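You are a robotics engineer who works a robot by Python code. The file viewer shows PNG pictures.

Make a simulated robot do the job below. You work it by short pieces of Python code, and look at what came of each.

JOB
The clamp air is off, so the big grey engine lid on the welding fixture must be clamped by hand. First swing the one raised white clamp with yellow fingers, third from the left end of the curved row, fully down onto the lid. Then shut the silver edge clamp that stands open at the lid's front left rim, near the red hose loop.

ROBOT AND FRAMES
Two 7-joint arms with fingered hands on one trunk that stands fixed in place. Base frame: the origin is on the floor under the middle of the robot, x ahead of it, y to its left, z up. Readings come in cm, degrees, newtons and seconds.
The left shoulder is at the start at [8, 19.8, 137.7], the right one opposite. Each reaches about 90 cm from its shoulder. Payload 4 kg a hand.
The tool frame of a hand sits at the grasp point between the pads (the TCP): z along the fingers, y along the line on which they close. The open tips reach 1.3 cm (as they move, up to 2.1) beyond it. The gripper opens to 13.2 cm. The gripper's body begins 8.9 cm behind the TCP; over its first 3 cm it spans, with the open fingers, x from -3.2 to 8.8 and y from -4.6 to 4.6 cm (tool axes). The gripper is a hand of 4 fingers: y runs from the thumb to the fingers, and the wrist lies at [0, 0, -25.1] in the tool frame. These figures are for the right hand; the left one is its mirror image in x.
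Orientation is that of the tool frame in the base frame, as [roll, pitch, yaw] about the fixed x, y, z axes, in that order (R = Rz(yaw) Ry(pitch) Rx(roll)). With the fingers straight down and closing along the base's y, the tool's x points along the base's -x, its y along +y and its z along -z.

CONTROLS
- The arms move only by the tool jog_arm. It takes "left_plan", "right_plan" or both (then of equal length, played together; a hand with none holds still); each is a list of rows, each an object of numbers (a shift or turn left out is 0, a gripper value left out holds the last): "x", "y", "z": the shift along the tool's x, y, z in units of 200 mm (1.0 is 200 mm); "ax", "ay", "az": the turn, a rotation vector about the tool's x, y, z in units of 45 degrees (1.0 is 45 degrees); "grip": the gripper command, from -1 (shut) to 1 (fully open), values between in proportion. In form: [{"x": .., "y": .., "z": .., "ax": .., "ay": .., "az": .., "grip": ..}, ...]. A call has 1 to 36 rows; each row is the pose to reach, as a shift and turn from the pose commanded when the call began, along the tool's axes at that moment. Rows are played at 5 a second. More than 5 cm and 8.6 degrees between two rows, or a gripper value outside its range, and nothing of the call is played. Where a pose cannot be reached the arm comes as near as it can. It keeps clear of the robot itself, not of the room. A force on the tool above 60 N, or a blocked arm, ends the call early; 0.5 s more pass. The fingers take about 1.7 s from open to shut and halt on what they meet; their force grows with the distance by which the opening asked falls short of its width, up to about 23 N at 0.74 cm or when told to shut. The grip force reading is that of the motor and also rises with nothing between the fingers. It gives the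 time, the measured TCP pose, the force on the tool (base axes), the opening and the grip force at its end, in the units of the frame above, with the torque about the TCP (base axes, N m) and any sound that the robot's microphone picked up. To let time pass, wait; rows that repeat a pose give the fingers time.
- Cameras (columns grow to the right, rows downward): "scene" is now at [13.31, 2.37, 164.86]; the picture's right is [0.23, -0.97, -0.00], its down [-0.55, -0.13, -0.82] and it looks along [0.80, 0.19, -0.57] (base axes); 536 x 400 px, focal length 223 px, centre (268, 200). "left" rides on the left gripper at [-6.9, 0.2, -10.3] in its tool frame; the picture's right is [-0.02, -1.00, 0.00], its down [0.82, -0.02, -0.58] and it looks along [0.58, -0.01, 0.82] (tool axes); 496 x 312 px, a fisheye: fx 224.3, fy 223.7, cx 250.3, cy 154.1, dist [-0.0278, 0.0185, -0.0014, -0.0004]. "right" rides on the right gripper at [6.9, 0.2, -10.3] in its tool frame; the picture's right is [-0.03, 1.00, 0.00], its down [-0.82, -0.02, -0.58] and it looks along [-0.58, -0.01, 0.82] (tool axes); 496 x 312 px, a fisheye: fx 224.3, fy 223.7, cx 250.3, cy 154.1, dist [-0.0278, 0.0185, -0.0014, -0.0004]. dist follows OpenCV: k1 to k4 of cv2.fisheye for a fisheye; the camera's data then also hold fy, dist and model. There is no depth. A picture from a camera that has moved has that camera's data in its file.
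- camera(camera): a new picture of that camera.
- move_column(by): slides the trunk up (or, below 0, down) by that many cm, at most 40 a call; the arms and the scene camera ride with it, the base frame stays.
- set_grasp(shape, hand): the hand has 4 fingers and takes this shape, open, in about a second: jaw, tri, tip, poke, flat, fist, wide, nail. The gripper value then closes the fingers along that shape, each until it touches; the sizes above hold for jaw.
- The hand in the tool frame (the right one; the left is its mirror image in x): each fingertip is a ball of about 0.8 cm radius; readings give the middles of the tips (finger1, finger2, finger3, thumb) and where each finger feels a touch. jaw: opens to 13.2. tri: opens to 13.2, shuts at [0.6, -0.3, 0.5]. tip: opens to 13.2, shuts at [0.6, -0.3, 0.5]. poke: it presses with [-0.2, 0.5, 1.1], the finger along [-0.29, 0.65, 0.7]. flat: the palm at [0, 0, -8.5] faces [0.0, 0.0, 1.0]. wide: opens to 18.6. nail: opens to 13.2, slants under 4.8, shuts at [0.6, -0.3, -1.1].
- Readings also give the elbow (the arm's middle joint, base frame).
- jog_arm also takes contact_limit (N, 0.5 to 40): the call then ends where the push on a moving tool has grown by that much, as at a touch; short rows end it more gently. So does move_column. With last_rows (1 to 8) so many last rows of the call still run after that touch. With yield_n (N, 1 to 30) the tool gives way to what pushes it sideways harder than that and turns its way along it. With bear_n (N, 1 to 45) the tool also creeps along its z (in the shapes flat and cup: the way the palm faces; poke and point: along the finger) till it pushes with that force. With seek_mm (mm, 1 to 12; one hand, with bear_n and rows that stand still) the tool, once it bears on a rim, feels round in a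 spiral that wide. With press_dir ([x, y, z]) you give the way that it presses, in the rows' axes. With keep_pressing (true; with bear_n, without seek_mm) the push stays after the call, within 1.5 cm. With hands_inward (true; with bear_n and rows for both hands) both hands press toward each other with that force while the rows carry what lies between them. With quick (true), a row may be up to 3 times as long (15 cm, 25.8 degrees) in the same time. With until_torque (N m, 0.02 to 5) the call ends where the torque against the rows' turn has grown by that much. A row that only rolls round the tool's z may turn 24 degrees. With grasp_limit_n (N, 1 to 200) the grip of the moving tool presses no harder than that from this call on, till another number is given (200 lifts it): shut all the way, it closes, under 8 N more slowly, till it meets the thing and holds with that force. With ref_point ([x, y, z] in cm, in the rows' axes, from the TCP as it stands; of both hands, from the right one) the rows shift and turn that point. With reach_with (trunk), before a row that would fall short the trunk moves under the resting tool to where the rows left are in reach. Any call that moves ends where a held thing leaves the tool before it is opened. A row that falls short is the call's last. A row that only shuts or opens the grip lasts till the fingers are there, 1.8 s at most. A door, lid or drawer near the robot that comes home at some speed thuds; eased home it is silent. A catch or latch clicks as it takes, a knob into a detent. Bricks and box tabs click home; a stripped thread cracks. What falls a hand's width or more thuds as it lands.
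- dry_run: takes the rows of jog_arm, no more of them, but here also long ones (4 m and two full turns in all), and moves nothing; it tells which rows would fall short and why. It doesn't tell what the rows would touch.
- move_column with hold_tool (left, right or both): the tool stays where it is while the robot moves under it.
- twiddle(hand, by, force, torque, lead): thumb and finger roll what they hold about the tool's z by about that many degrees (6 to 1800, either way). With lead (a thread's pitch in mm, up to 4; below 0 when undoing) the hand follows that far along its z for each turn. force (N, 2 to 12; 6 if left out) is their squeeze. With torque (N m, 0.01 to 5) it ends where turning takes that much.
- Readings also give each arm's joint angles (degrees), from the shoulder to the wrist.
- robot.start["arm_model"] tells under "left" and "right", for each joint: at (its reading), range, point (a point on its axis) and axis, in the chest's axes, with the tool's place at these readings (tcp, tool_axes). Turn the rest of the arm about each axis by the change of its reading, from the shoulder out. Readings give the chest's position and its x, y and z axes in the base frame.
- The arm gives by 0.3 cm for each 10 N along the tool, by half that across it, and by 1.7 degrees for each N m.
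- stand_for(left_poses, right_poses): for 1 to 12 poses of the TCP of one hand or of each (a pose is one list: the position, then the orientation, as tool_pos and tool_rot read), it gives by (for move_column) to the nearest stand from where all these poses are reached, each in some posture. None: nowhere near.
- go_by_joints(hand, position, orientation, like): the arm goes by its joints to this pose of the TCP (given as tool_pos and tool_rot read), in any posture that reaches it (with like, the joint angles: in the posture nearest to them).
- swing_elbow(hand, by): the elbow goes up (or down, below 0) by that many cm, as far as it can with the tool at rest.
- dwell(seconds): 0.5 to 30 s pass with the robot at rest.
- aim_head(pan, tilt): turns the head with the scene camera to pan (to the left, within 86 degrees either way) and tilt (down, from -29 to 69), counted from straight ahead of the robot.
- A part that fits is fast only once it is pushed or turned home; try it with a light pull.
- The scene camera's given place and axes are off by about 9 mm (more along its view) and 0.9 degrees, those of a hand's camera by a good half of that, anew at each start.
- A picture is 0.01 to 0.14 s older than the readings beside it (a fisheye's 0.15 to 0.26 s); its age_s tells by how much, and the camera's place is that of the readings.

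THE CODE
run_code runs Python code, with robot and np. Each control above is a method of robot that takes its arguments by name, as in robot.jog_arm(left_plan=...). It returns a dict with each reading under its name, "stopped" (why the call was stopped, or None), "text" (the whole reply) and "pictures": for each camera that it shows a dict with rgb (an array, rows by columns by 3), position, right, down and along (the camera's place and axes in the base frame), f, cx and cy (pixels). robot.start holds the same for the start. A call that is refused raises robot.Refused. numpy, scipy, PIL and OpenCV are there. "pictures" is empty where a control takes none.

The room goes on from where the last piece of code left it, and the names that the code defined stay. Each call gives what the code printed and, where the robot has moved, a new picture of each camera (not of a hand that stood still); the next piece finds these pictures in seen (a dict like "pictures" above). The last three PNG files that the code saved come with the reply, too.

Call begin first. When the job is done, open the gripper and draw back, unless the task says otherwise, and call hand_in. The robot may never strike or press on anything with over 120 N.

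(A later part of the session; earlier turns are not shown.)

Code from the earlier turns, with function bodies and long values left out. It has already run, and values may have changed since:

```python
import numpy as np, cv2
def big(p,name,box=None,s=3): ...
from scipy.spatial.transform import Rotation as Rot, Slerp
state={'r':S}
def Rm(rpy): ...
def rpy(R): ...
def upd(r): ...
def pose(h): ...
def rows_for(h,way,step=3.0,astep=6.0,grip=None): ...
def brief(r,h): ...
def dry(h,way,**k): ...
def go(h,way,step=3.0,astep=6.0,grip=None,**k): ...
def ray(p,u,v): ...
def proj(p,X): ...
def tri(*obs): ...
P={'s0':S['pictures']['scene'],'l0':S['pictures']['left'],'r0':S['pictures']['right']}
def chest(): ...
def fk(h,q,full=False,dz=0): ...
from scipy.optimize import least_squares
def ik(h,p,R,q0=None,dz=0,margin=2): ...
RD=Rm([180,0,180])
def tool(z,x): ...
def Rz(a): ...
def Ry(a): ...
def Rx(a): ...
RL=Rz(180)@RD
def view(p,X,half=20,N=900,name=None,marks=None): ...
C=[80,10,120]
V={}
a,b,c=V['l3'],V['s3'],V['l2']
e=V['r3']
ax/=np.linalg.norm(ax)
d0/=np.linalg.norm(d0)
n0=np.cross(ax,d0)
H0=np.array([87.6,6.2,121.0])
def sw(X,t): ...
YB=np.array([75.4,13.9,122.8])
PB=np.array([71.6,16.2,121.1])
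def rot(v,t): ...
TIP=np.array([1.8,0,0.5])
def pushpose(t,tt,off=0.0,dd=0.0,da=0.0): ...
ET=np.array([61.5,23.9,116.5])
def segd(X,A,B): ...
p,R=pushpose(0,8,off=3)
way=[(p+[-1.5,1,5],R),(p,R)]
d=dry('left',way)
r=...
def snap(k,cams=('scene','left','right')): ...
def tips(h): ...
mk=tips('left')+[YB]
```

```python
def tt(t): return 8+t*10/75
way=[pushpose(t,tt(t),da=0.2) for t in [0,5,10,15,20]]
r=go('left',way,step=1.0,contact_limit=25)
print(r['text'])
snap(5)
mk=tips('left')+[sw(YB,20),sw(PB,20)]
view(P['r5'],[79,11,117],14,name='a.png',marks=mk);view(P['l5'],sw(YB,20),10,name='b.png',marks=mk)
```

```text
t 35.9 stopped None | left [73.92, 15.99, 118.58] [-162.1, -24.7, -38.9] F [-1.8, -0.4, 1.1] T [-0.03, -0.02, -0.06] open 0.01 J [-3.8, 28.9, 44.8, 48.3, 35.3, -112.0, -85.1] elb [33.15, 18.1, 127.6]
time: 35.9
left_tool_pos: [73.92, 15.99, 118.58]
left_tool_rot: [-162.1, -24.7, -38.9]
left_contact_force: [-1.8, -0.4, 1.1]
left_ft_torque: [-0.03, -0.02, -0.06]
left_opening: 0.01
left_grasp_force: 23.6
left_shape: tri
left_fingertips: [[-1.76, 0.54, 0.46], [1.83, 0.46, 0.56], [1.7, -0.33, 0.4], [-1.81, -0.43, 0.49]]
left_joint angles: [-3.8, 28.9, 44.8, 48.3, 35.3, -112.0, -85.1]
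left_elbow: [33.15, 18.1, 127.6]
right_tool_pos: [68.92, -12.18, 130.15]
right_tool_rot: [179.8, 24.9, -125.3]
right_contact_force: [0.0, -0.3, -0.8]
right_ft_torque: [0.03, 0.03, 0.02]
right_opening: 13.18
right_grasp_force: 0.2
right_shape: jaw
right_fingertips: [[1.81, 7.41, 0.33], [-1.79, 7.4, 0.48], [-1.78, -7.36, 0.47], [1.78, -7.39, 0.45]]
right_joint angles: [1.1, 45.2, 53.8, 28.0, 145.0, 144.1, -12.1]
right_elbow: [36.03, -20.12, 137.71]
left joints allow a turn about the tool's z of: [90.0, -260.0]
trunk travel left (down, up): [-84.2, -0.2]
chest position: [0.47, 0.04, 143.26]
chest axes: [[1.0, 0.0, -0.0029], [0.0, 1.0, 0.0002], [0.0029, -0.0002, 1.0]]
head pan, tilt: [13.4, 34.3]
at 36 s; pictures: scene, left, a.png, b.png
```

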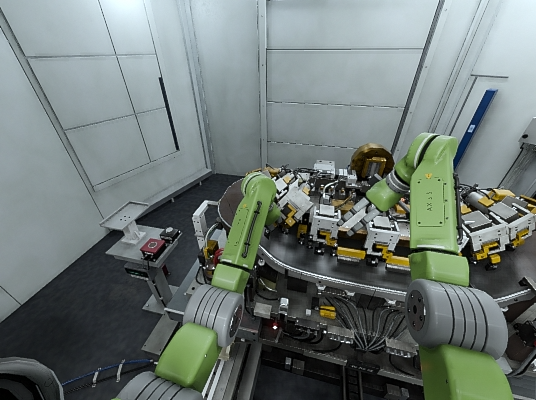

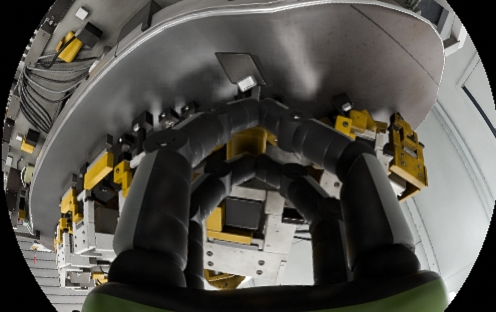

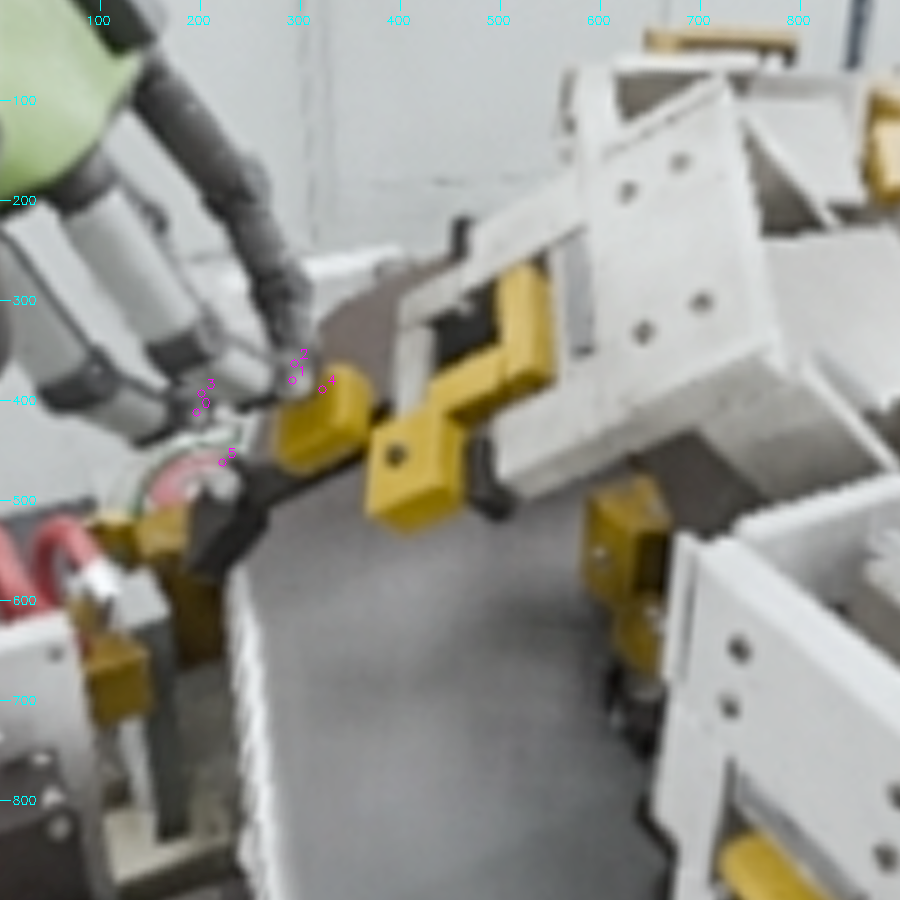

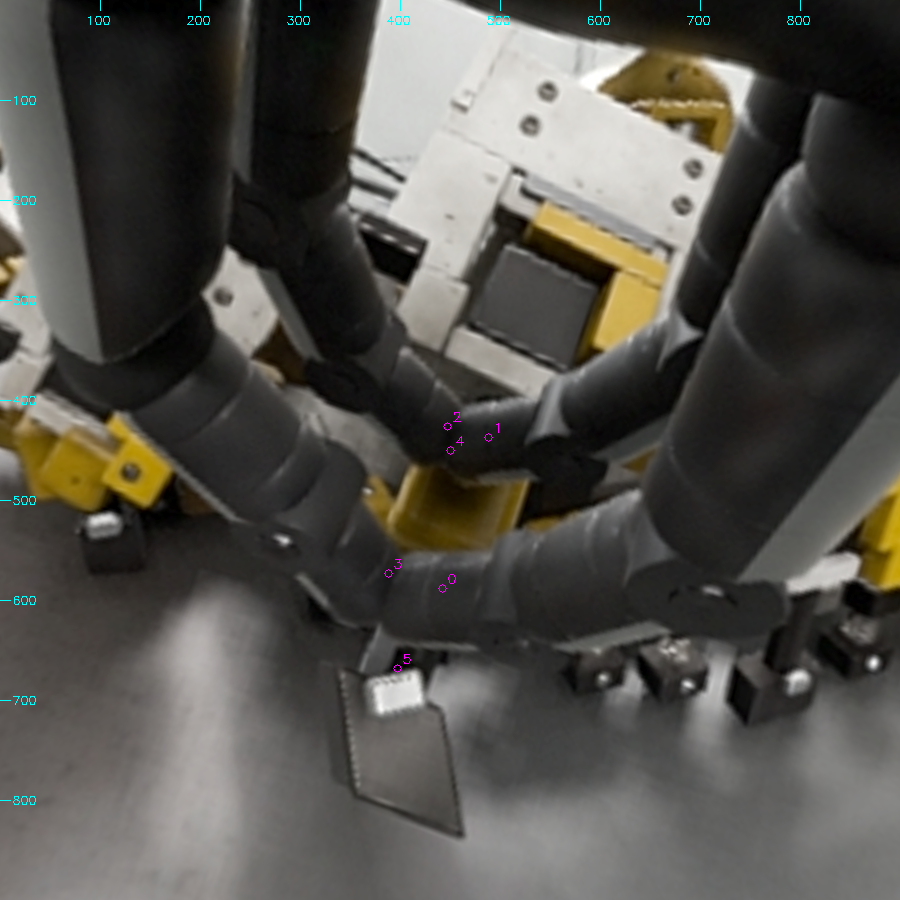

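```python
vr4=view(P['r4'],YB,12);vl4=view(P['l4'],YB,8);vr5=view(P['r5'],[79,11,117],14);vl5=view(P['l5'],sw(YB,20),10)
obs0={'UL':[(e,624,289),(vl4,543,58),(a,399,268)],'LL':[(e,583,298),(vl4,522,91),(a,397,291)],'UR':[(e,636,360),(vl4,726,131),(a,497,292)],'LR':[(e,592,368),(vl4,712,165),(a,497,314)],
      'pb':[(e,226,406),(vl4,368,693),(a,442,598)],'yb':[(e,391,402),(a,527,422)]}
obs1={'UL':[(vr5,680,161),(vl5,547,91)],'LL':[(vr5,628,190),(vl5,531,124)],'UR':[(vr5,702,301),(vl5,694,168)],'LR':[(vr5,644,331),(vl5,683,205)],'pb':[(vr5,214,483),(vl5,396,693)],'yb':[(vr5,396,455)]}
X0={k:tri(*v)[0] for k,v in obs0.items()};print(X0)
print({k:tri(*v) for k,v in obs1.items() if len(v)>1})
keys=list(X0)
def fit(obs_list,t0):
    def unpack(x):
        A=ax+x[0]*d0+x[1]*n0;A/=np.linalg.norm(A);Hh=H0+x[2]*d0+x[3]*n0
        return A,Hh,x[4:4+len(t0)],x[4+len(t0):-3].reshape(-1,3),x[-3:]
    def f(x):
        A,Hh,T,X,off=unpack(x);res=[]
        for t,ob in zip([0]+list(T),[obs0]+obs_list):
            for i,k in enumerate(keys):
                Y=Hh+Rot.from_rotvec(A*np.radians(t)).apply(X[i]-Hh)
                for p,u,v in ob.get(k,[]):
                    o,dd=ray(p,u,v)
                    if o[1]<0:o=o+off
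                    res+=list(np.cross(Y-o,dd))
        return np.r_[res,0.2*off,x[0]*1,x[1]*1]
    s=least_squares(f,np.r_[0,0,0,0,t0,np.array([X0[k] for k in keys]).ravel(),0,0,0])
    A,Hh,T,X,off=unpack(s.x);print('axis',A.round(3),'hinge',Hh.round(2),'T',T.round(1),'off',off.round(2),'rms',np.sqrt(np.mean(s.fun**2)).round(3));return A,Hh,T,X
A1,H1,T1,X1=fit([obs1],[20])
for t in [20,40,60,75]:
    f=lambda X:(H1+Rot.from_rotvec(A1*np.radians(t)).apply(X-H1)).round(1)
    print(t,f(YB),sw(YB,t).round(1),f(X1[4]))
```

```text
{'UL': array([ 87.3,   7.8, 126.5]), 'LL': array([ 85.9,   8.9, 126. ]), 'UR': array([ 84.5,   3.6, 125. ]), 'LR': array([ 83.2,   4.7, 124.6]), 'pb': array([ 71.8,  16.4, 121.3]), 'yb': array([ 76.4,   8.6, 123.4])}
{'UL': (array([ 85. ,   8.5, 125.7]), [0.27, 0.27]), 'LL': (array([ 84. ,   9.5, 124.8]), [0.25, 0.25]), 'UR': (array([ 82.8,   4.2, 123.5]), [0.24, 0.24]), 'LR': (array([ 81.8,   5.3, 122.5]), [0.21, 0.21]), 'pb': (array([ 73.3,  17.2, 114.3]), [0.17, 0.17])}
axis [-0.206 -0.968 -0.143] hinge [ 87.85   6.43 119.85] T [23.6] off [ 0.4   0.6  -0.74] rms 0.066
20 [ 75.6  14.6 118. ] [ 76.4  14.9 118. ] [ 73.1  17.  115. ]
40 [ 77.4  14.8 113.5] [ 78.8  15.  113.5] [ 76.2  17.1 109.8]
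60 [ 80.6  14.7 109.9] [ 82.3  14.1 110. ] [ 80.9  16.7 105.8]
75 [ 83.7  14.3 108. ] [ 85.4  12.8 108.2] [ 85.   16.1 104. ]
at 36 s; pictures: none, as the robot has not moved
```

```python
way=[pushpose(t,tt(t),da=0.2,dd=0.6) for t in [25,30,35,40]]
r=go('left',way,step=1.0,contact_limit=20)
snap(6)
mk=tips('left')+[sw(YB,40),sw(PB,40)]
vr6=view(P['r6'],[80,11,115],14,name='a.png',marks=mk);vl6=view(P['l6'],sw(YB,40),10,name='b.png',marks=mk)
```

```text
t 39.4 stopped None | left [76.23, 16.47, 113.01] [-162.0, -26.7, -39.2] F [-2.4, 0.7, 1.3] T [-0.02, 0.0, 0.03] open 0.01 J [-2.6, 30.1, 36.6, 47.1, 30.4, -98.1, -92.2] elb [33.14, 18.62, 125.33]
at 40 s; pictures: scene, left, a.png, b.png
```

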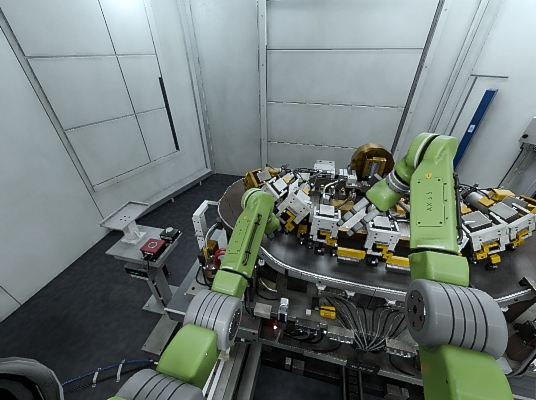

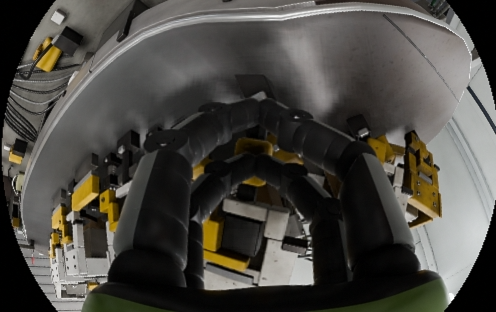

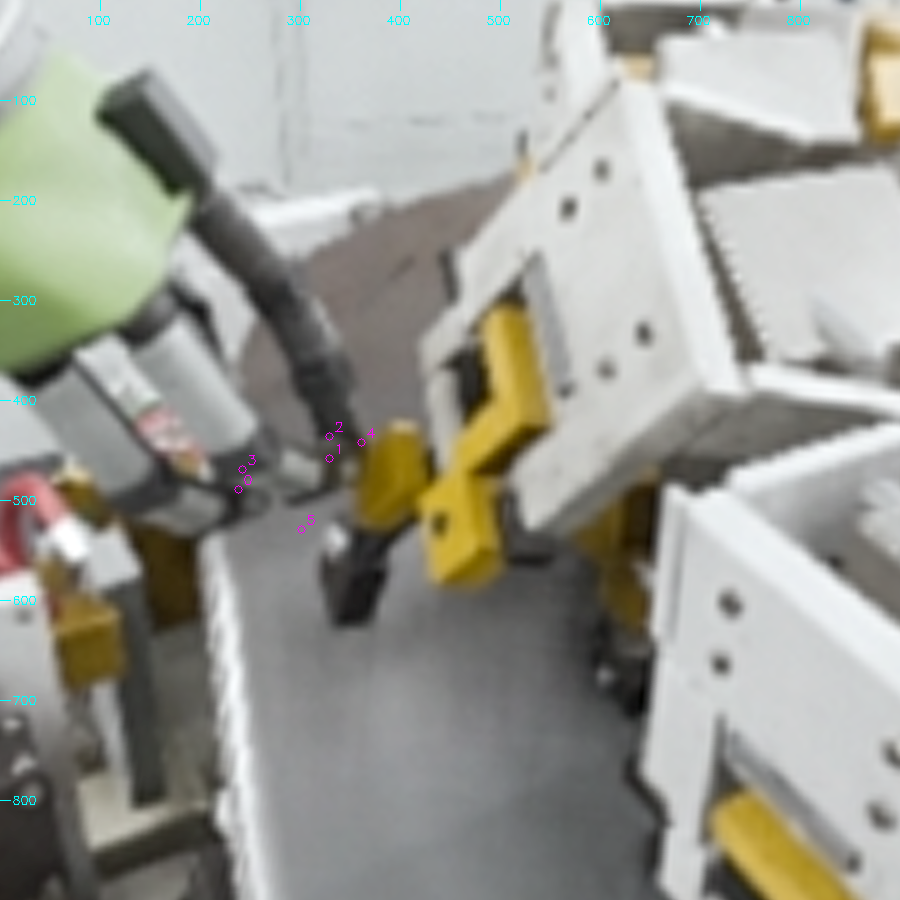

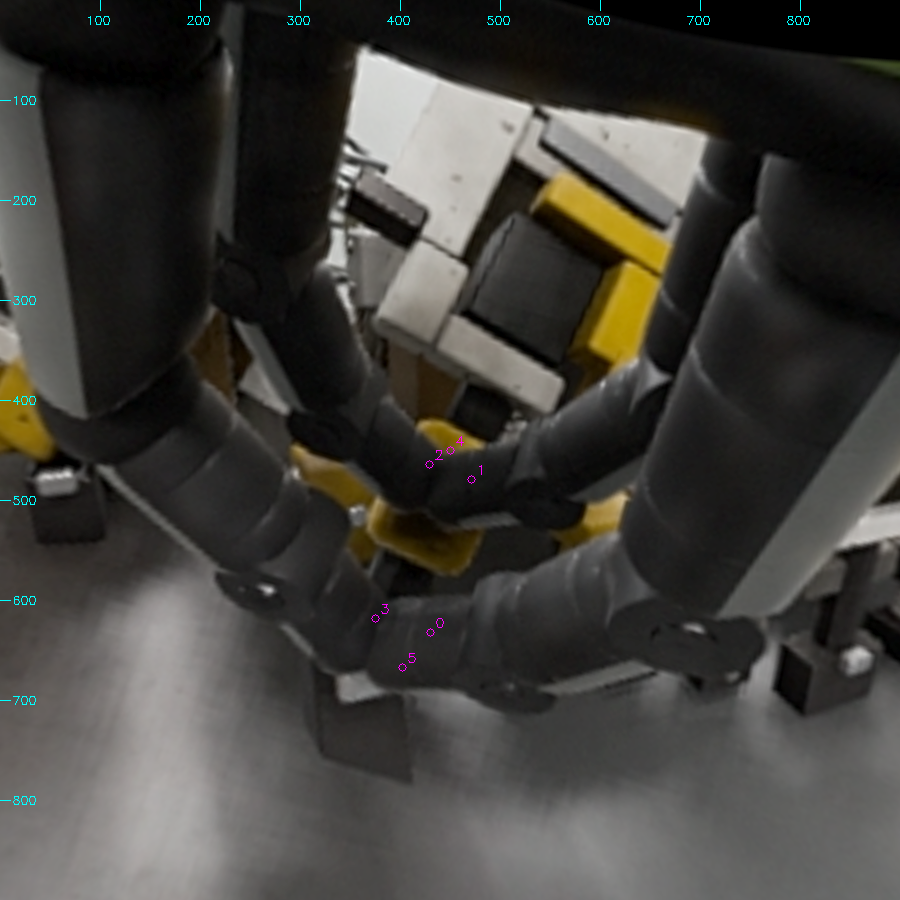

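```python
obs2={'UL':[(vr6,602,169)],'LL':[(vr6,569,208)],'UR':[(vr6,644,333)],'LR':[(vr6,607,370)],'pb':[(vr6,336,541),(vl6,362,682)],'yb':[(vr6,439,523)]}
A1,H1,T1,X1=fit([obs1,obs2],[20,45])
for t in [20,40,T1[1],60,75,85]:
    f=lambda X:(H1+Rot.from_rotvec(A1*np.radians(t)).apply(X-H1)).round(1)
    print(t,f(YB),sw(YB,t).round(1),f(X1[4]))
print(np.round(tips('left'),1), state['r']['left_contact_force'])
```

```text
axis [-0.162 -0.976 -0.145] hinge [ 87.9    6.18 120.53] T [24.3 49.8] off [ 0.4   0.67 -0.73] rms 0.087
20 [ 75.8  14.5 118.1] [ 76.4  14.9 118. ] [ 73.2  17.  115.2]
40 [ 77.8  14.8 113.8] [ 78.8  15.  113.5] [ 76.5  17.2 110.1]
49.785992557879105 [ 79.3  14.8 112. ] [ 80.4  14.7 111.7] [ 78.7  17.2 108. ]
60 [ 81.2  14.8 110.4] [ 82.3  14.1 110. ] [ 81.3  17.  106.3]
75 [ 84.3  14.5 108.8] [ 85.4  12.8 108.2] [ 85.5  16.5 104.7]
85 [ 86.6  14.2 108.1] [ 87.5  11.7 107.6] [ 88.5  16.1 104.3]
[[ 75.   17.  111.7]
 [ 77.6  15.  113.2]
 [ 78.   15.8 113.6]
 [ 75.5  17.8 111.9]] [-1.4, 0.1, 0.2]
at 40 s; pictures: none, as the robot has not moved
```

```python
p,Rc=pose('left');B0=p+Rc@TIP
def arc(dt,dtool=0):
    ball=H1+Rot.from_rotvec(A1*np.radians(dt)).apply(B0-H1)
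    R=Rot.from_rotvec(A1*np.radians(dtool)).as_matrix()@Rc
    return ball-R@TIP,R
r=go('left',[arc(t,t*0.2) for t in [5,10,15]],step=0.8,contact_limit=15)
snap(7)
mk=tips('left')
vr7=view(P['r7'],[81,11,112],14,name='a.png',marks=mk);vl7=view(P['l7'],[82,14.5,109],10,name='b.png',marks=mk)
```

```text
t 42.5 stopped None | left [79.11, 16.49, 110.19] [-160.5, -29.7, -40.6] F [0.7, 0.9, -1.1] T [-0.01, -0.01, 0.01] open 0.01 J [-1.9, 34.0, 29.5, 44.2, 26.9, -86.1, -98.4] elb [33.89, 18.81, 125.21]
    heard: click
at 43 s; pictures: scene, left, a.png, b.png
```

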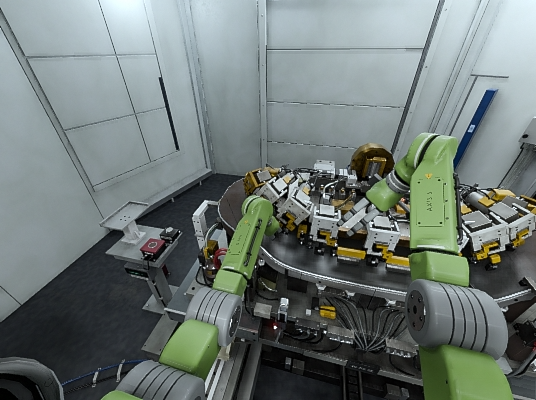

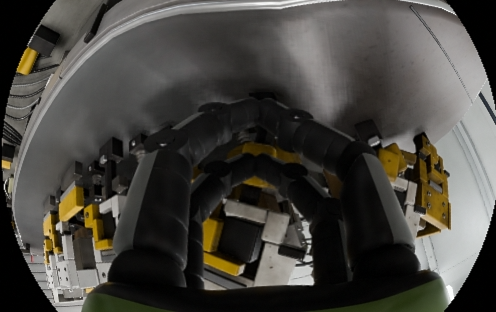

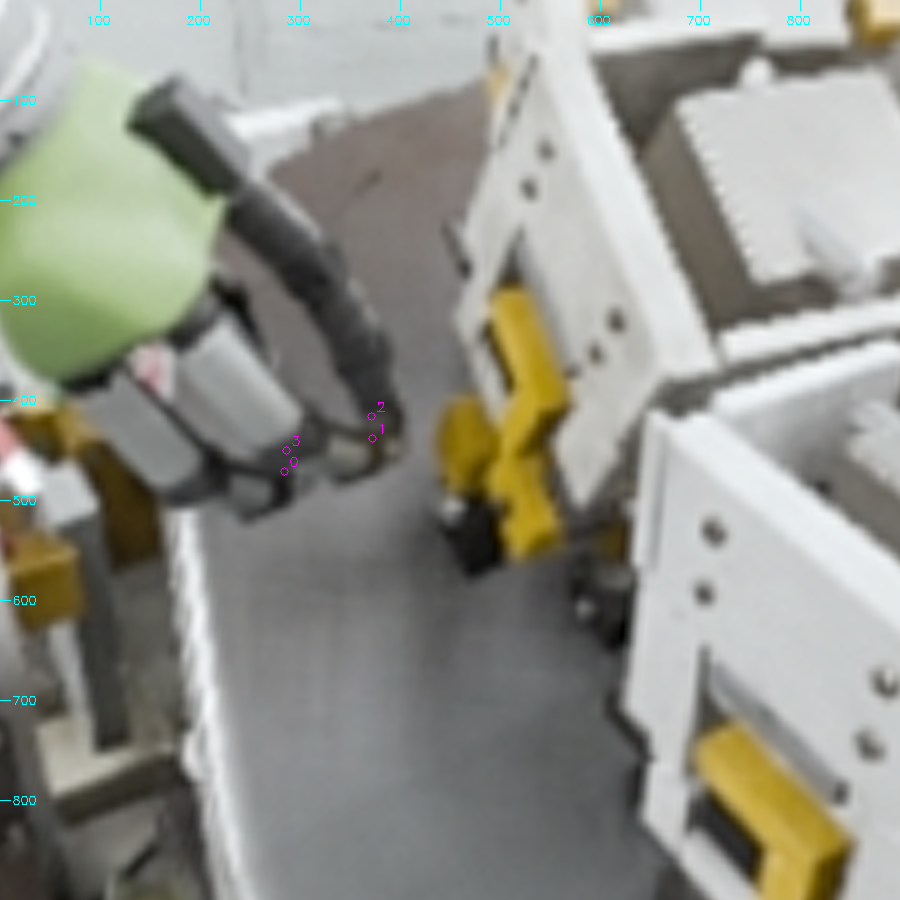

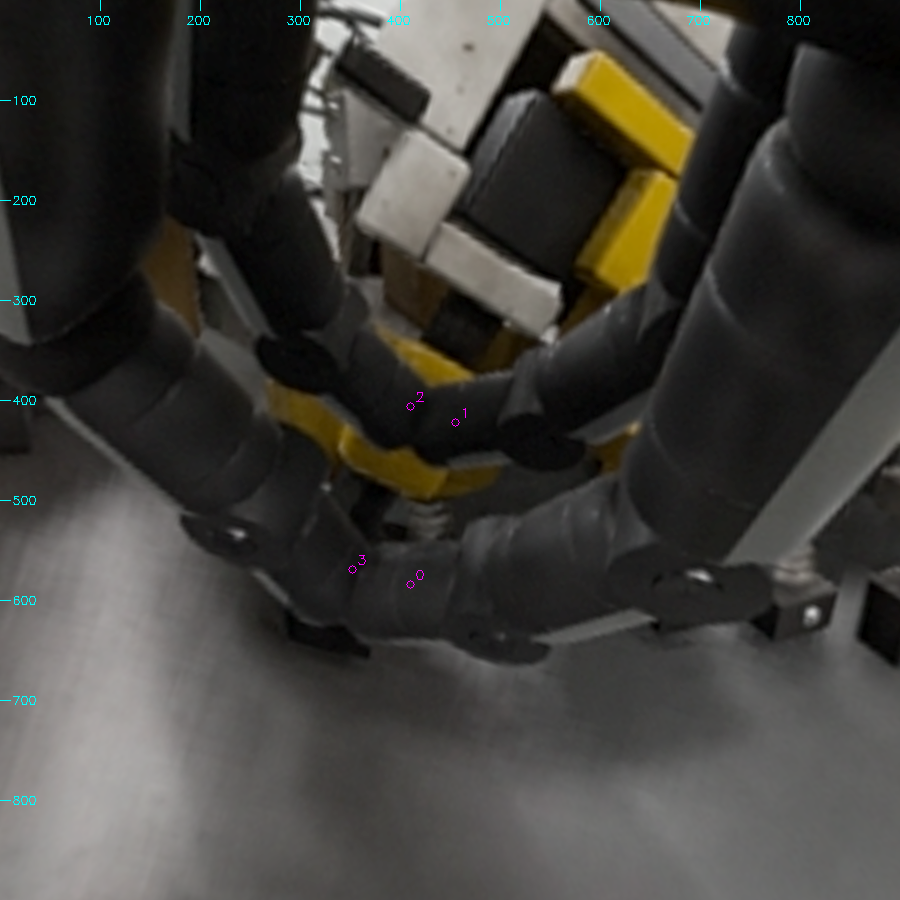

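```python
obs3={'UL':[(vr7,546,151)],'LL':[(vr7,530,188)],'UR':[(vr7,617,320)],'LR':[(vr7,596,354)],'pb':[(vr7,451,509)]}
_=fit([obs1,obs2,obs3],[20,45,72])
r=go('left',[arc(t,3) for t in [17,19,21,23,25,27,29,31]],step=0.3,contact_limit=10)
snap(8)
print(state['r']['left_contact_force'],state['r']['left_fingertips'])
vr8=view(P['r8'],[81,11,112],14,name='a.png',marks=tips('left'))
```

```text
axis [-0.17  -0.975 -0.144] hinge [ 87.98   6.11 120.58] T [24.  49.1 70.2] off [ 0.41  0.79 -0.75] rms 0.084
t 45.4 stopped stopped in row 9 (left hand): the force on the tool changed by as much as was asked; the commanded pose now lies on the row's line, as far along as the tool got | left [80.04, 16.35, 109.27] [-160.1, -29.3, -40.8] F [-3.6, 2.1, 0.3] T [-0.02, -0.01, 0.0] open 0.01 J [-2.4, 37.9, 26.0, 40.8, 24.9, -82.5, -99.6] elb [34.86, 18.49, 125.96]
[-4.9, 2.0, 0.5] [[-1.76, 0.54, 0.46], [1.83, 0.46, 0.56], [1.79, -0.31, 0.4], [-1.81, -0.43, 0.49]]
at 46 s; pictures: scene, left, a.png
```

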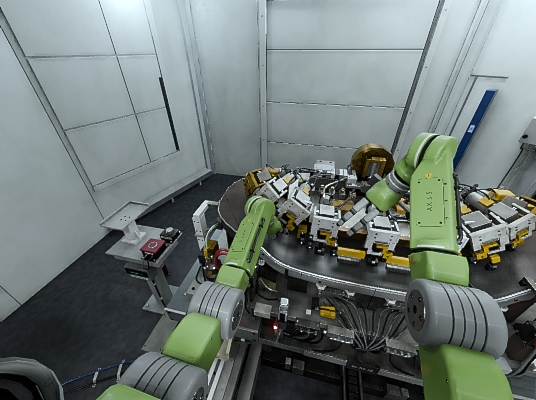

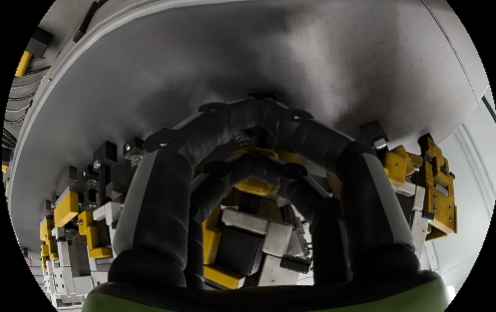

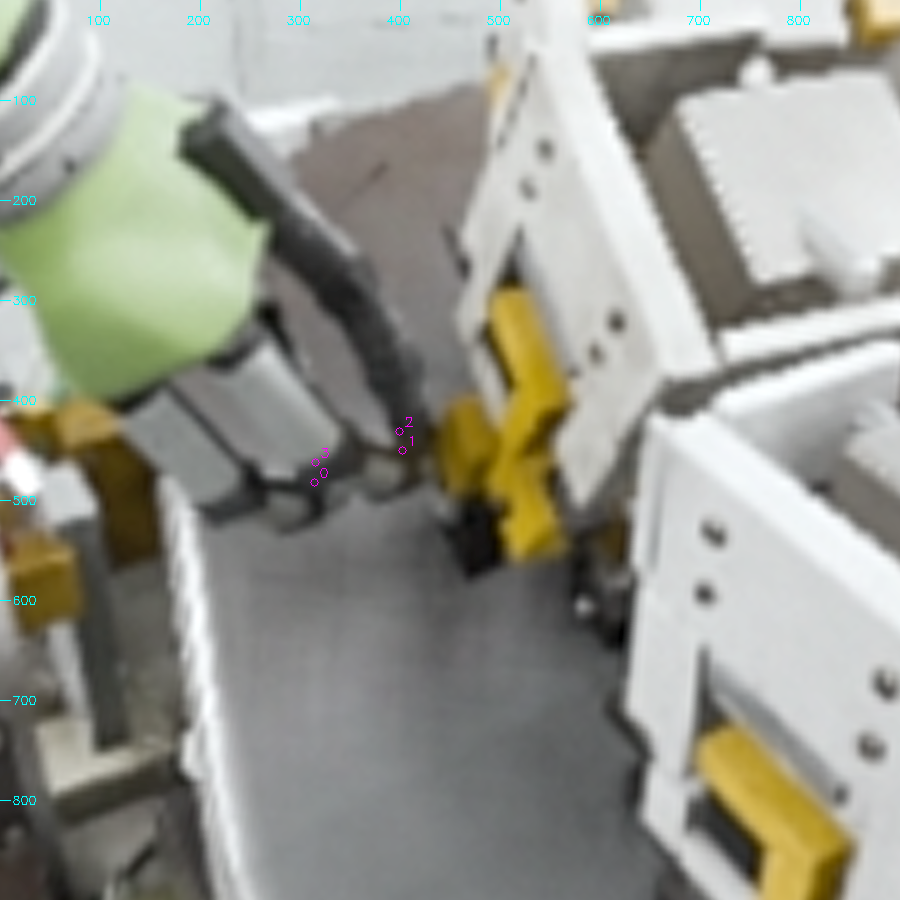

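```python
p,R=pose('left')
way=[(p+[-2.5,0.3,2],R),(np.array([73,17,122.]),R),(np.array([68,22,131.]),Ry(-20)@RL)]
d=dry('left',way)
if 'every row' in d['text']: r=go('left',way,contact_limit=12)
r=upd(robot.jog_arm(left_plan=[{'grip':1}]))
for p,yaw,t in [([62,0,118],80,-30),([60,0,116],85,-25),([58,-2,116],75,-30)]:
    print(p,ik('right',np.array(p,float),Rz(yaw)@Ry(t)@RD))
way=[([63,-5,124],Rz(70)@Ry(-25)@RD),([61,0,117],Rz(82)@Ry(-25)@RD)]
d=dry('right',way)
```

```text
every row is in reach
left fingertips at the last pose, as now bent (base frame): [[66.5, 21.3, 129.9], [69.9, 21.3, 131.1], [69.9, 22.2, 131.2], [66.5, 22.3, 129.9]]
t 57.0 stopped None | left [68.23, 21.81, 130.99] [-180.0, -19.9, 0.1] F [-0.6, -0.4, 0.1] T [0.0, -0.01, 0.0] open 0.01 J [2.2, 37.5, 69.2, 23.0, 55.6, -141.2, -36.8] elb [33.1, 20.79, 138.31]
[62, 0, 118] (array([ -8.3,  24.1,  54.2,  41. , 158.8, 135.8, -20.7]), 0.0)
[60, 0, 116] (array([-10.4,  21.1,  58.1,  38.2, 152. , 139.3, -28. ]), 0.0)
[58, -2, 116] (array([ -7.1,   9.2,  60. ,  54.1, 155.7, 139.4, -18.3]), 0.0)
every row is in reach
right fingertips at the last pose, as now bent (base frame): [[53.4, -0.4, 115.8], [53.9, 2.8, 117.3], [68.5, 0.7, 117.3], [68.1, -2.5, 115.8]]
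at 58 s; pictures: scene, left
```

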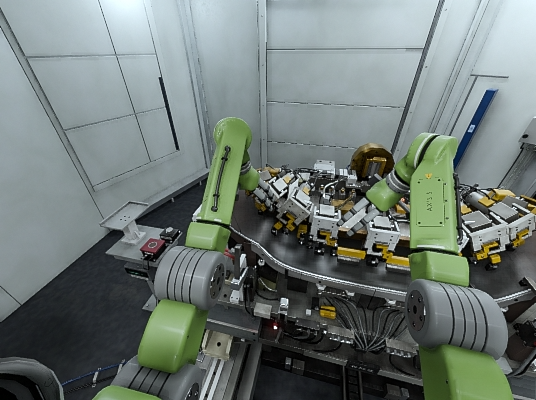

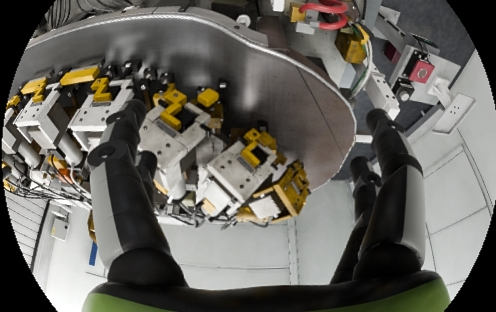

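```python
r=go('right',way,contact_limit=10)
snap(9)
E=[66,23,106]
er9=view(P['r9'],E,17,name='a.png');es9=view(P['s9'],E,17,name='b.png');view(P['l9'],[84,12,112],18,name='c.png')
```

```text
t 67.5 stopped None | right [60.93, -0.07, 117.24] [180.0, 24.9, -97.9] F [-0.6, -0.4, 0.3] T [-0.05, -0.01, 0.01] open 13.18 J [-10.2, 21.8, 59.0, 38.3, 151.1, 139.8, -25.4] elb [30.93, -15.59, 128.69]
at 68 s; pictures: scene, right, a.png, b.png, c.png
```

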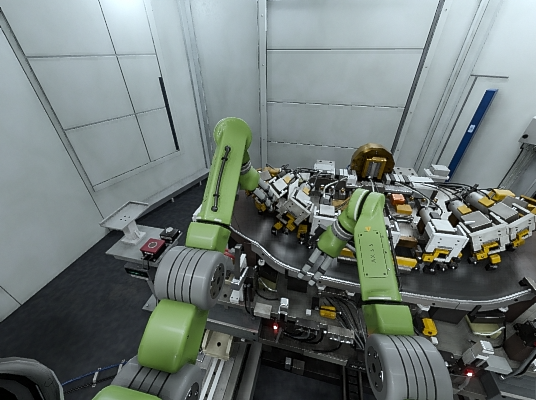

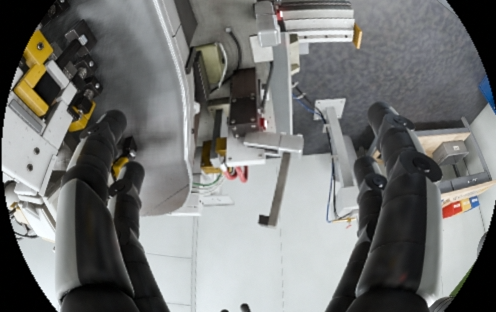

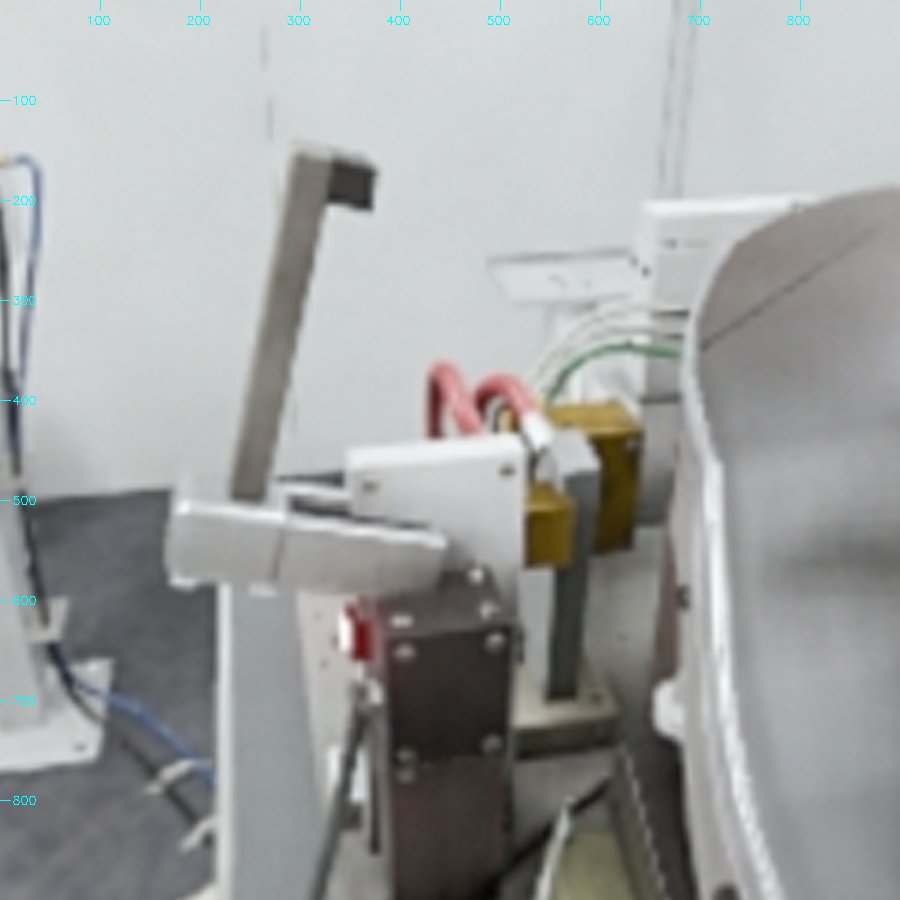

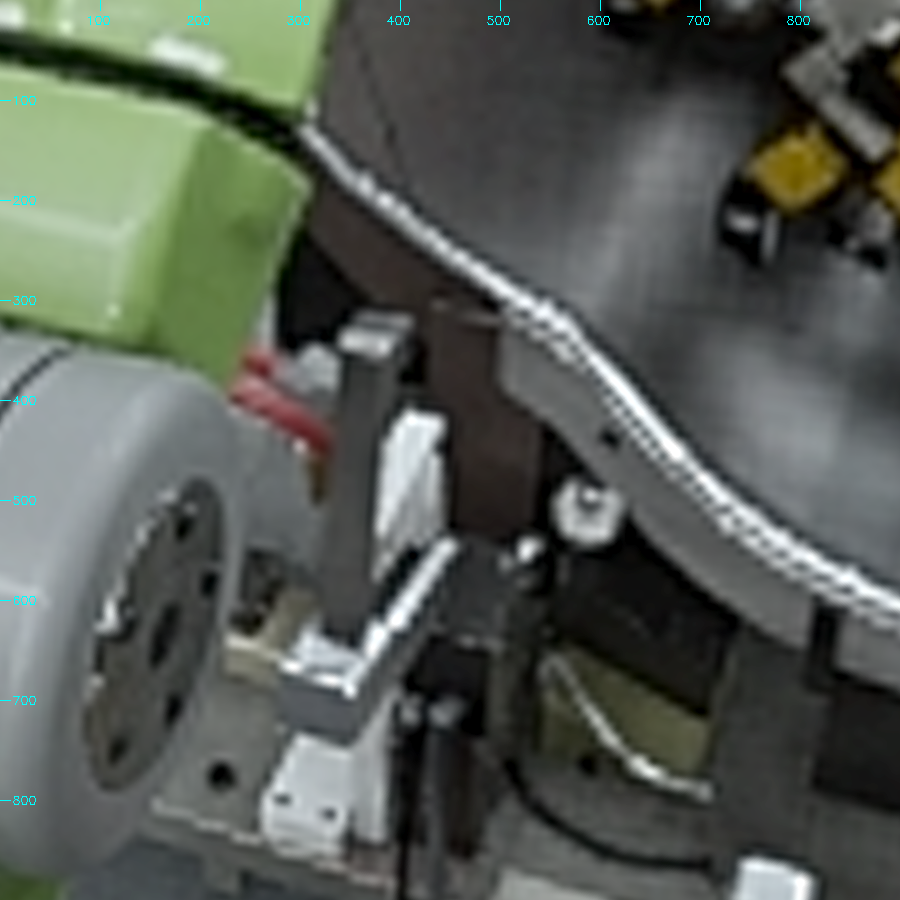

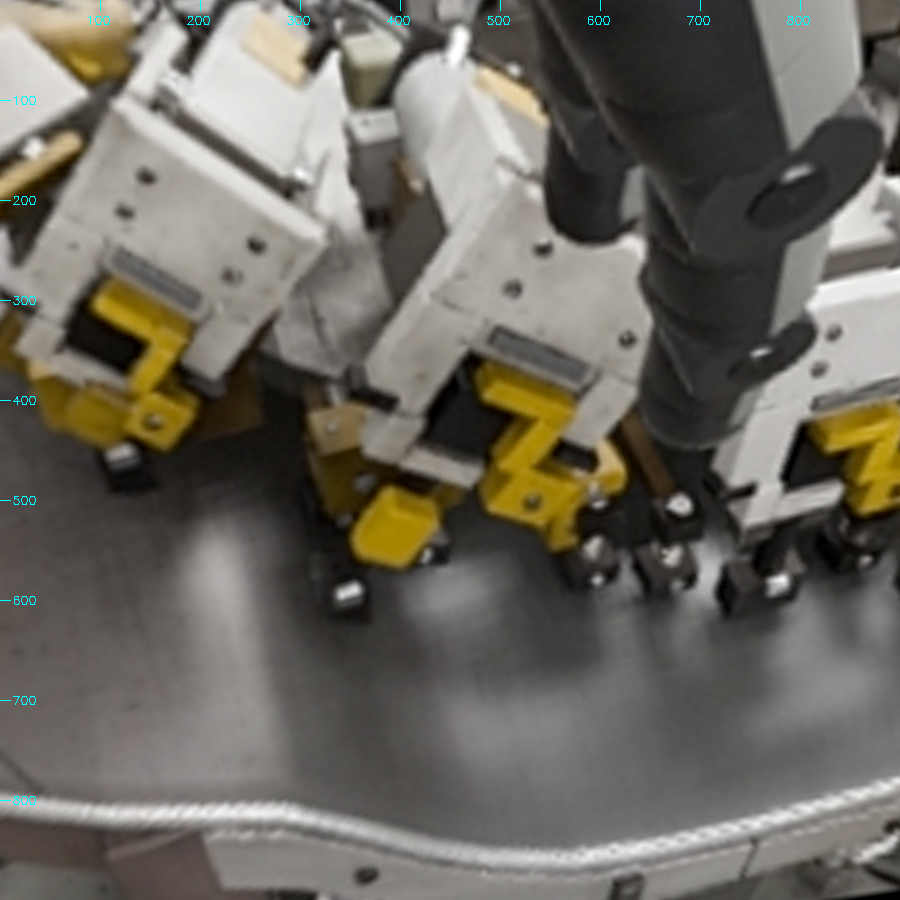

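```python
l2=V['e_l2']
print('top back right',tri((er9,293,156),(l2,398,524),(es9,375,357)))
print('top back left',tri((er9,297,145),(l2,340,523),(es9,338,347)))
print('tip front right',tri((er9,376,170),(l2,409,428),(es9,412,320)))
print('link back right top',tri((er9,180,508),(l2,485,655),(es9,350,692)))
print('link front right top',tri((er9,445,543),(l2,487,396),(es9,452,545)))
print('bar base back right',tri((er9,232,497),(l2,452,603),(es9,358,637)))
print('plate top front',tri((er9,521,450),(l2,436,294),(es9,443,415)))
print('box bolt',tri((er9,476,575),(l2,481,368)),tri((er9,489,608),(l2,542,369)))
print('lid bolt',tri((er9,683,597),(l2,590,188),(es9,610,437)))
view(P['r2'],[68,-48,103],17,name='a.png')
view(P['r9'],[64,22,101],8,name='b.png')
view(P['s3'],E,17,name='c.png')
```

```text
top back right (array([ 60.6,  23.5, 116.7]), [0.41, 0.08, 0.38])
top back left (array([ 60.7,  24.9, 116.7]), [0.55, 0.18, 0.49])
tip front right (array([ 63.1,  23.3, 116.2]), [0.53, 0.22, 0.41])
link back right top (array([ 55.7,  22.8, 104.5]), [0.3, 0.02, 0.32])
link front right top (array([ 65.4,  22.9, 101.7]), [0.46, 0.24, 0.43])
bar base back right (array([ 57.7,  23.7, 104.5]), [0.08, 0.36, 0.35])
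plate top front (array([ 68.9,  24.5, 104.8]), [0.37, 0.21, 0.22])
box bolt (array([66.9, 23.5, 99.8]), [0.29, 0.29]) (array([ 66.8,  21. , 100. ]), [0.33, 0.33])
lid bolt (array([ 73.8,  19. , 100.7]), [0.52, 0.27, 0.3])
at 68 s; pictures: a.png, b.png, c.png
```

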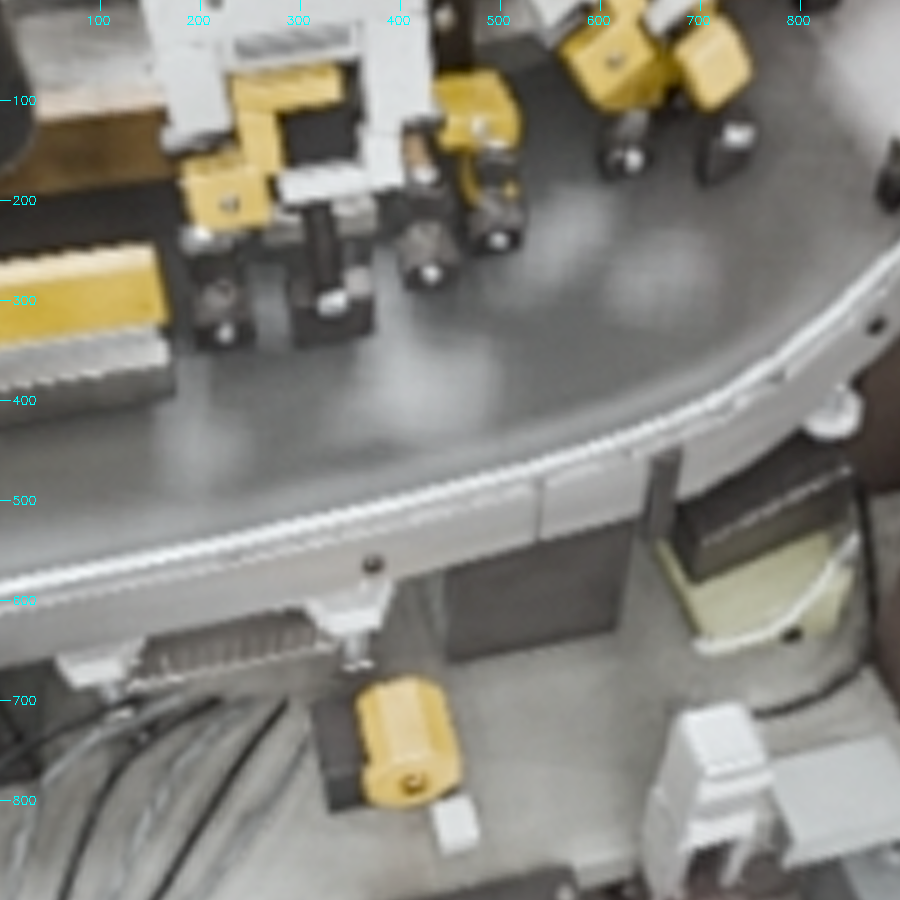

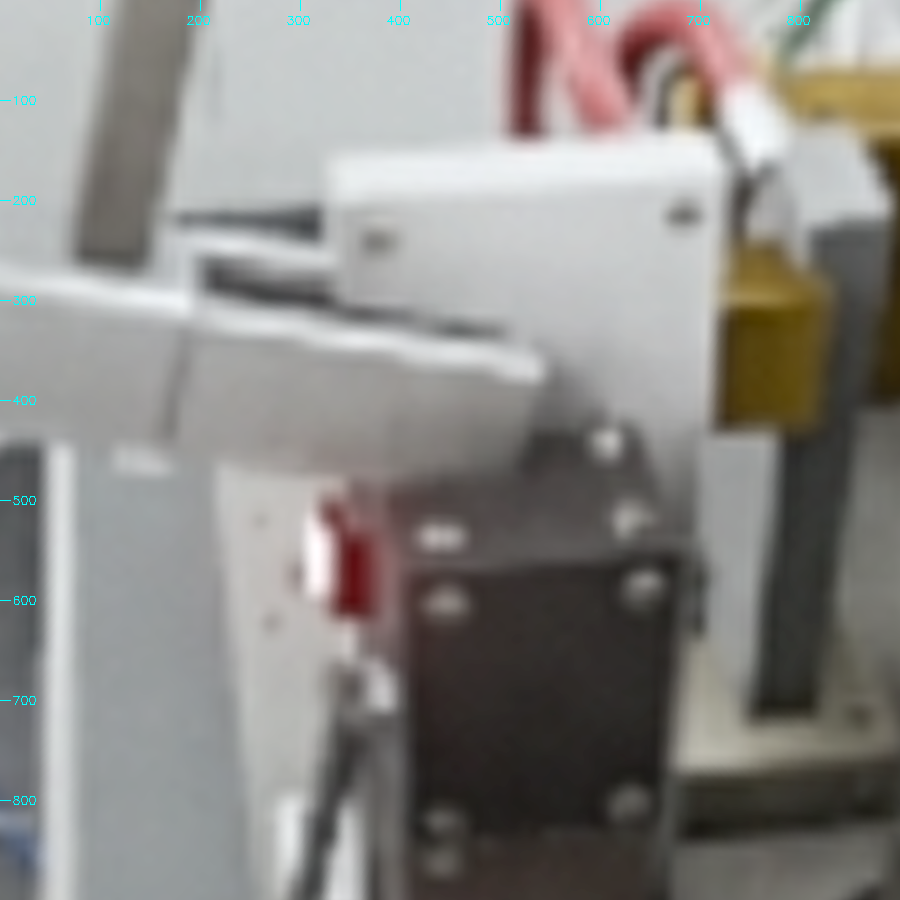

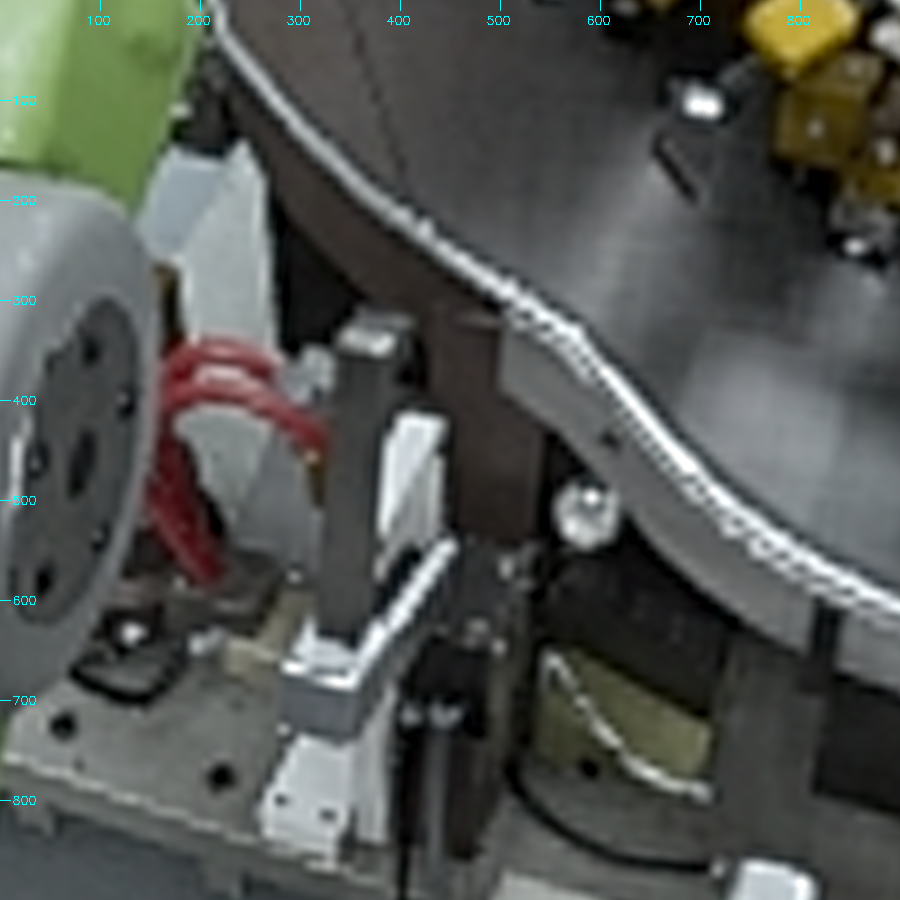

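```python
r=upd(robot.jog_arm(left_plan=[{'grip':-1}]))
HE=np.array([64.3,24.2,100.3]);Q0=np.array([59.75,24.2,113.2]);NE=np.array([np.cos(np.radians(13.5)),0,-np.sin(np.radians(13.5))])
def epose(t,pitch,off=0,dy=0,ds=0):
    R=Ry(-(90-pitch))@RL
    n=Ry(t)@NE;s=Ry(t)@np.array([-NE[2],0,NE[0]]);Q=HE+Ry(t)@(Q0-HE)+ds*s+[0,dy,0]
    lead=max((R@np.array([x,0,0.5]))@n for x in(-1.8,1.8))
    return Q-n*(lead+0.8+off)-R@np.array([0,0,0.5])+n*((R@np.array([0,0,0.5]))@n),R
def pit(t): return 45+25*t/76
q=state['r']['left_joint angles']
for nm,(p,R) in [('via',(np.array([57,24.2,124.]),epose(0,45)[1])),('pre',epose(0,45,3))]+[(t,epose(t,pit(t))) for t in [0,20,40,60,76,85]]:
    q,err=ik('left',p,R,q);_,_,pts=fk('left',q,True)
    print(nm,p.round(1),q,err,'elb',pts[3].round(0),pts[4].round(0),'wr',pts[5].round(0))
R=epose(0,45)[1]
way=[(np.array([57,24.2,125.]),R),(np.array([54.5,24.2,120.]),R),epose(0,45,3)]
d=dry('left',way)
```

```text
via [ 57.   24.2 124. ] [   8.4  -14.5   64.8   94.3   49.4 -124.2  -51.5] 0.0 elb [ 19.  21. 119.] [ 27.  22. 125.] wr [ 39.  24. 142.]
pre [ 54.8  24.2 114.7] [   9.   -23.7   51.8  103.9   39.8 -105.8  -63.2] 0.0 elb [ 12.  20. 115.] [ 22.  22. 119.] wr [ 37.  24. 132.]
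0 [ 57.7  24.2 114. ] [   8.2  -18.1   49.8   98.4   38.  -103.1  -64. ] 0.0 elb [ 15.  21. 115.] [ 24.  22. 118.] wr [ 40.  24. 132.]
20 [ 63.   24.2 115.1] [   6.7   -2.9   51.1   82.    40.8 -112.2  -58.4] 0.0 elb [ 22.  21. 118.] [ 32.  22. 121.] wr [ 47.  24. 135.]
40 [ 68.3  24.2 114.3] [   5.6   13.5   45.4   65.7   40.4 -113.7  -57.2] 0.0 elb [ 28.  22. 121.] [ 38.  23. 124.] wr [ 55.  24. 136.]
60 [ 72.7  24.2 112.2] [   4.9   30.    35.2   50.5   37.8 -110.3  -58.7] 0.0 elb [ 33.  22. 125.] [ 43.  23. 126.] wr [ 62.  24. 135.]
76 [ 75.5  24.2 109.7] [   4.5   45.2   23.    37.6   34.1 -103.8  -61.8] 0.0 elb [ 37.  22. 128.] [ 47.  23. 128.] wr [ 67.  24. 133.]
85 [ 76.8  24.2 108. ] [  4.3  56.6  12.5  28.9  30.9 -97.2 -64.7] 0.0 elb [ 39.  22. 131.] [ 49.  23. 129.] wr [ 69.  24. 132.]
every row is in reach
left fingertips at the last pose, as now bent (base frame): [[53.7, 23.6, 113.0], [56.3, 23.5, 115.5], [56.3, 24.6, 115.5], [53.7, 24.6, 113.0]]
at 73 s; pictures: scene, left
```

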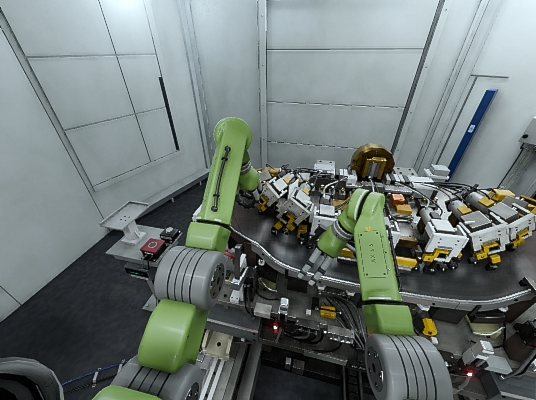

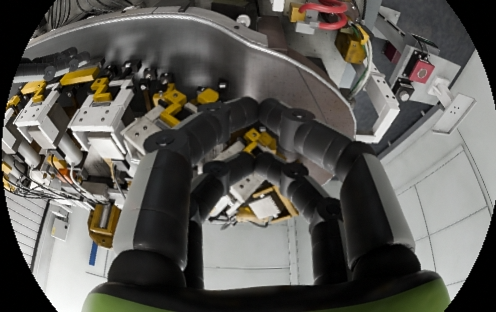

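```python
r=go('left',way,contact_limit=8)
snap(10)
mk=tips('left')+[Q0]
er10=view(P['r10'],[64,24,110],15,name='a.png',marks=mk);el10=view(P['l10'],Q0,10,name='b.png',marks=mk)
```

```text
t 83.3 stopped None | left [54.6, 24.39, 114.51] [-179.7, -45.0, 0.1] F [-0.6, 1.1, -0.5] T [-0.05, -0.01, 0.02] open 0.0 J [8.7, -33.0, 63.9, 97.2, 36.8, -100.1, -66.0] elb [10.52, 20.31, 116.56]
at 84 s; pictures: scene, left, a.png, b.png
```

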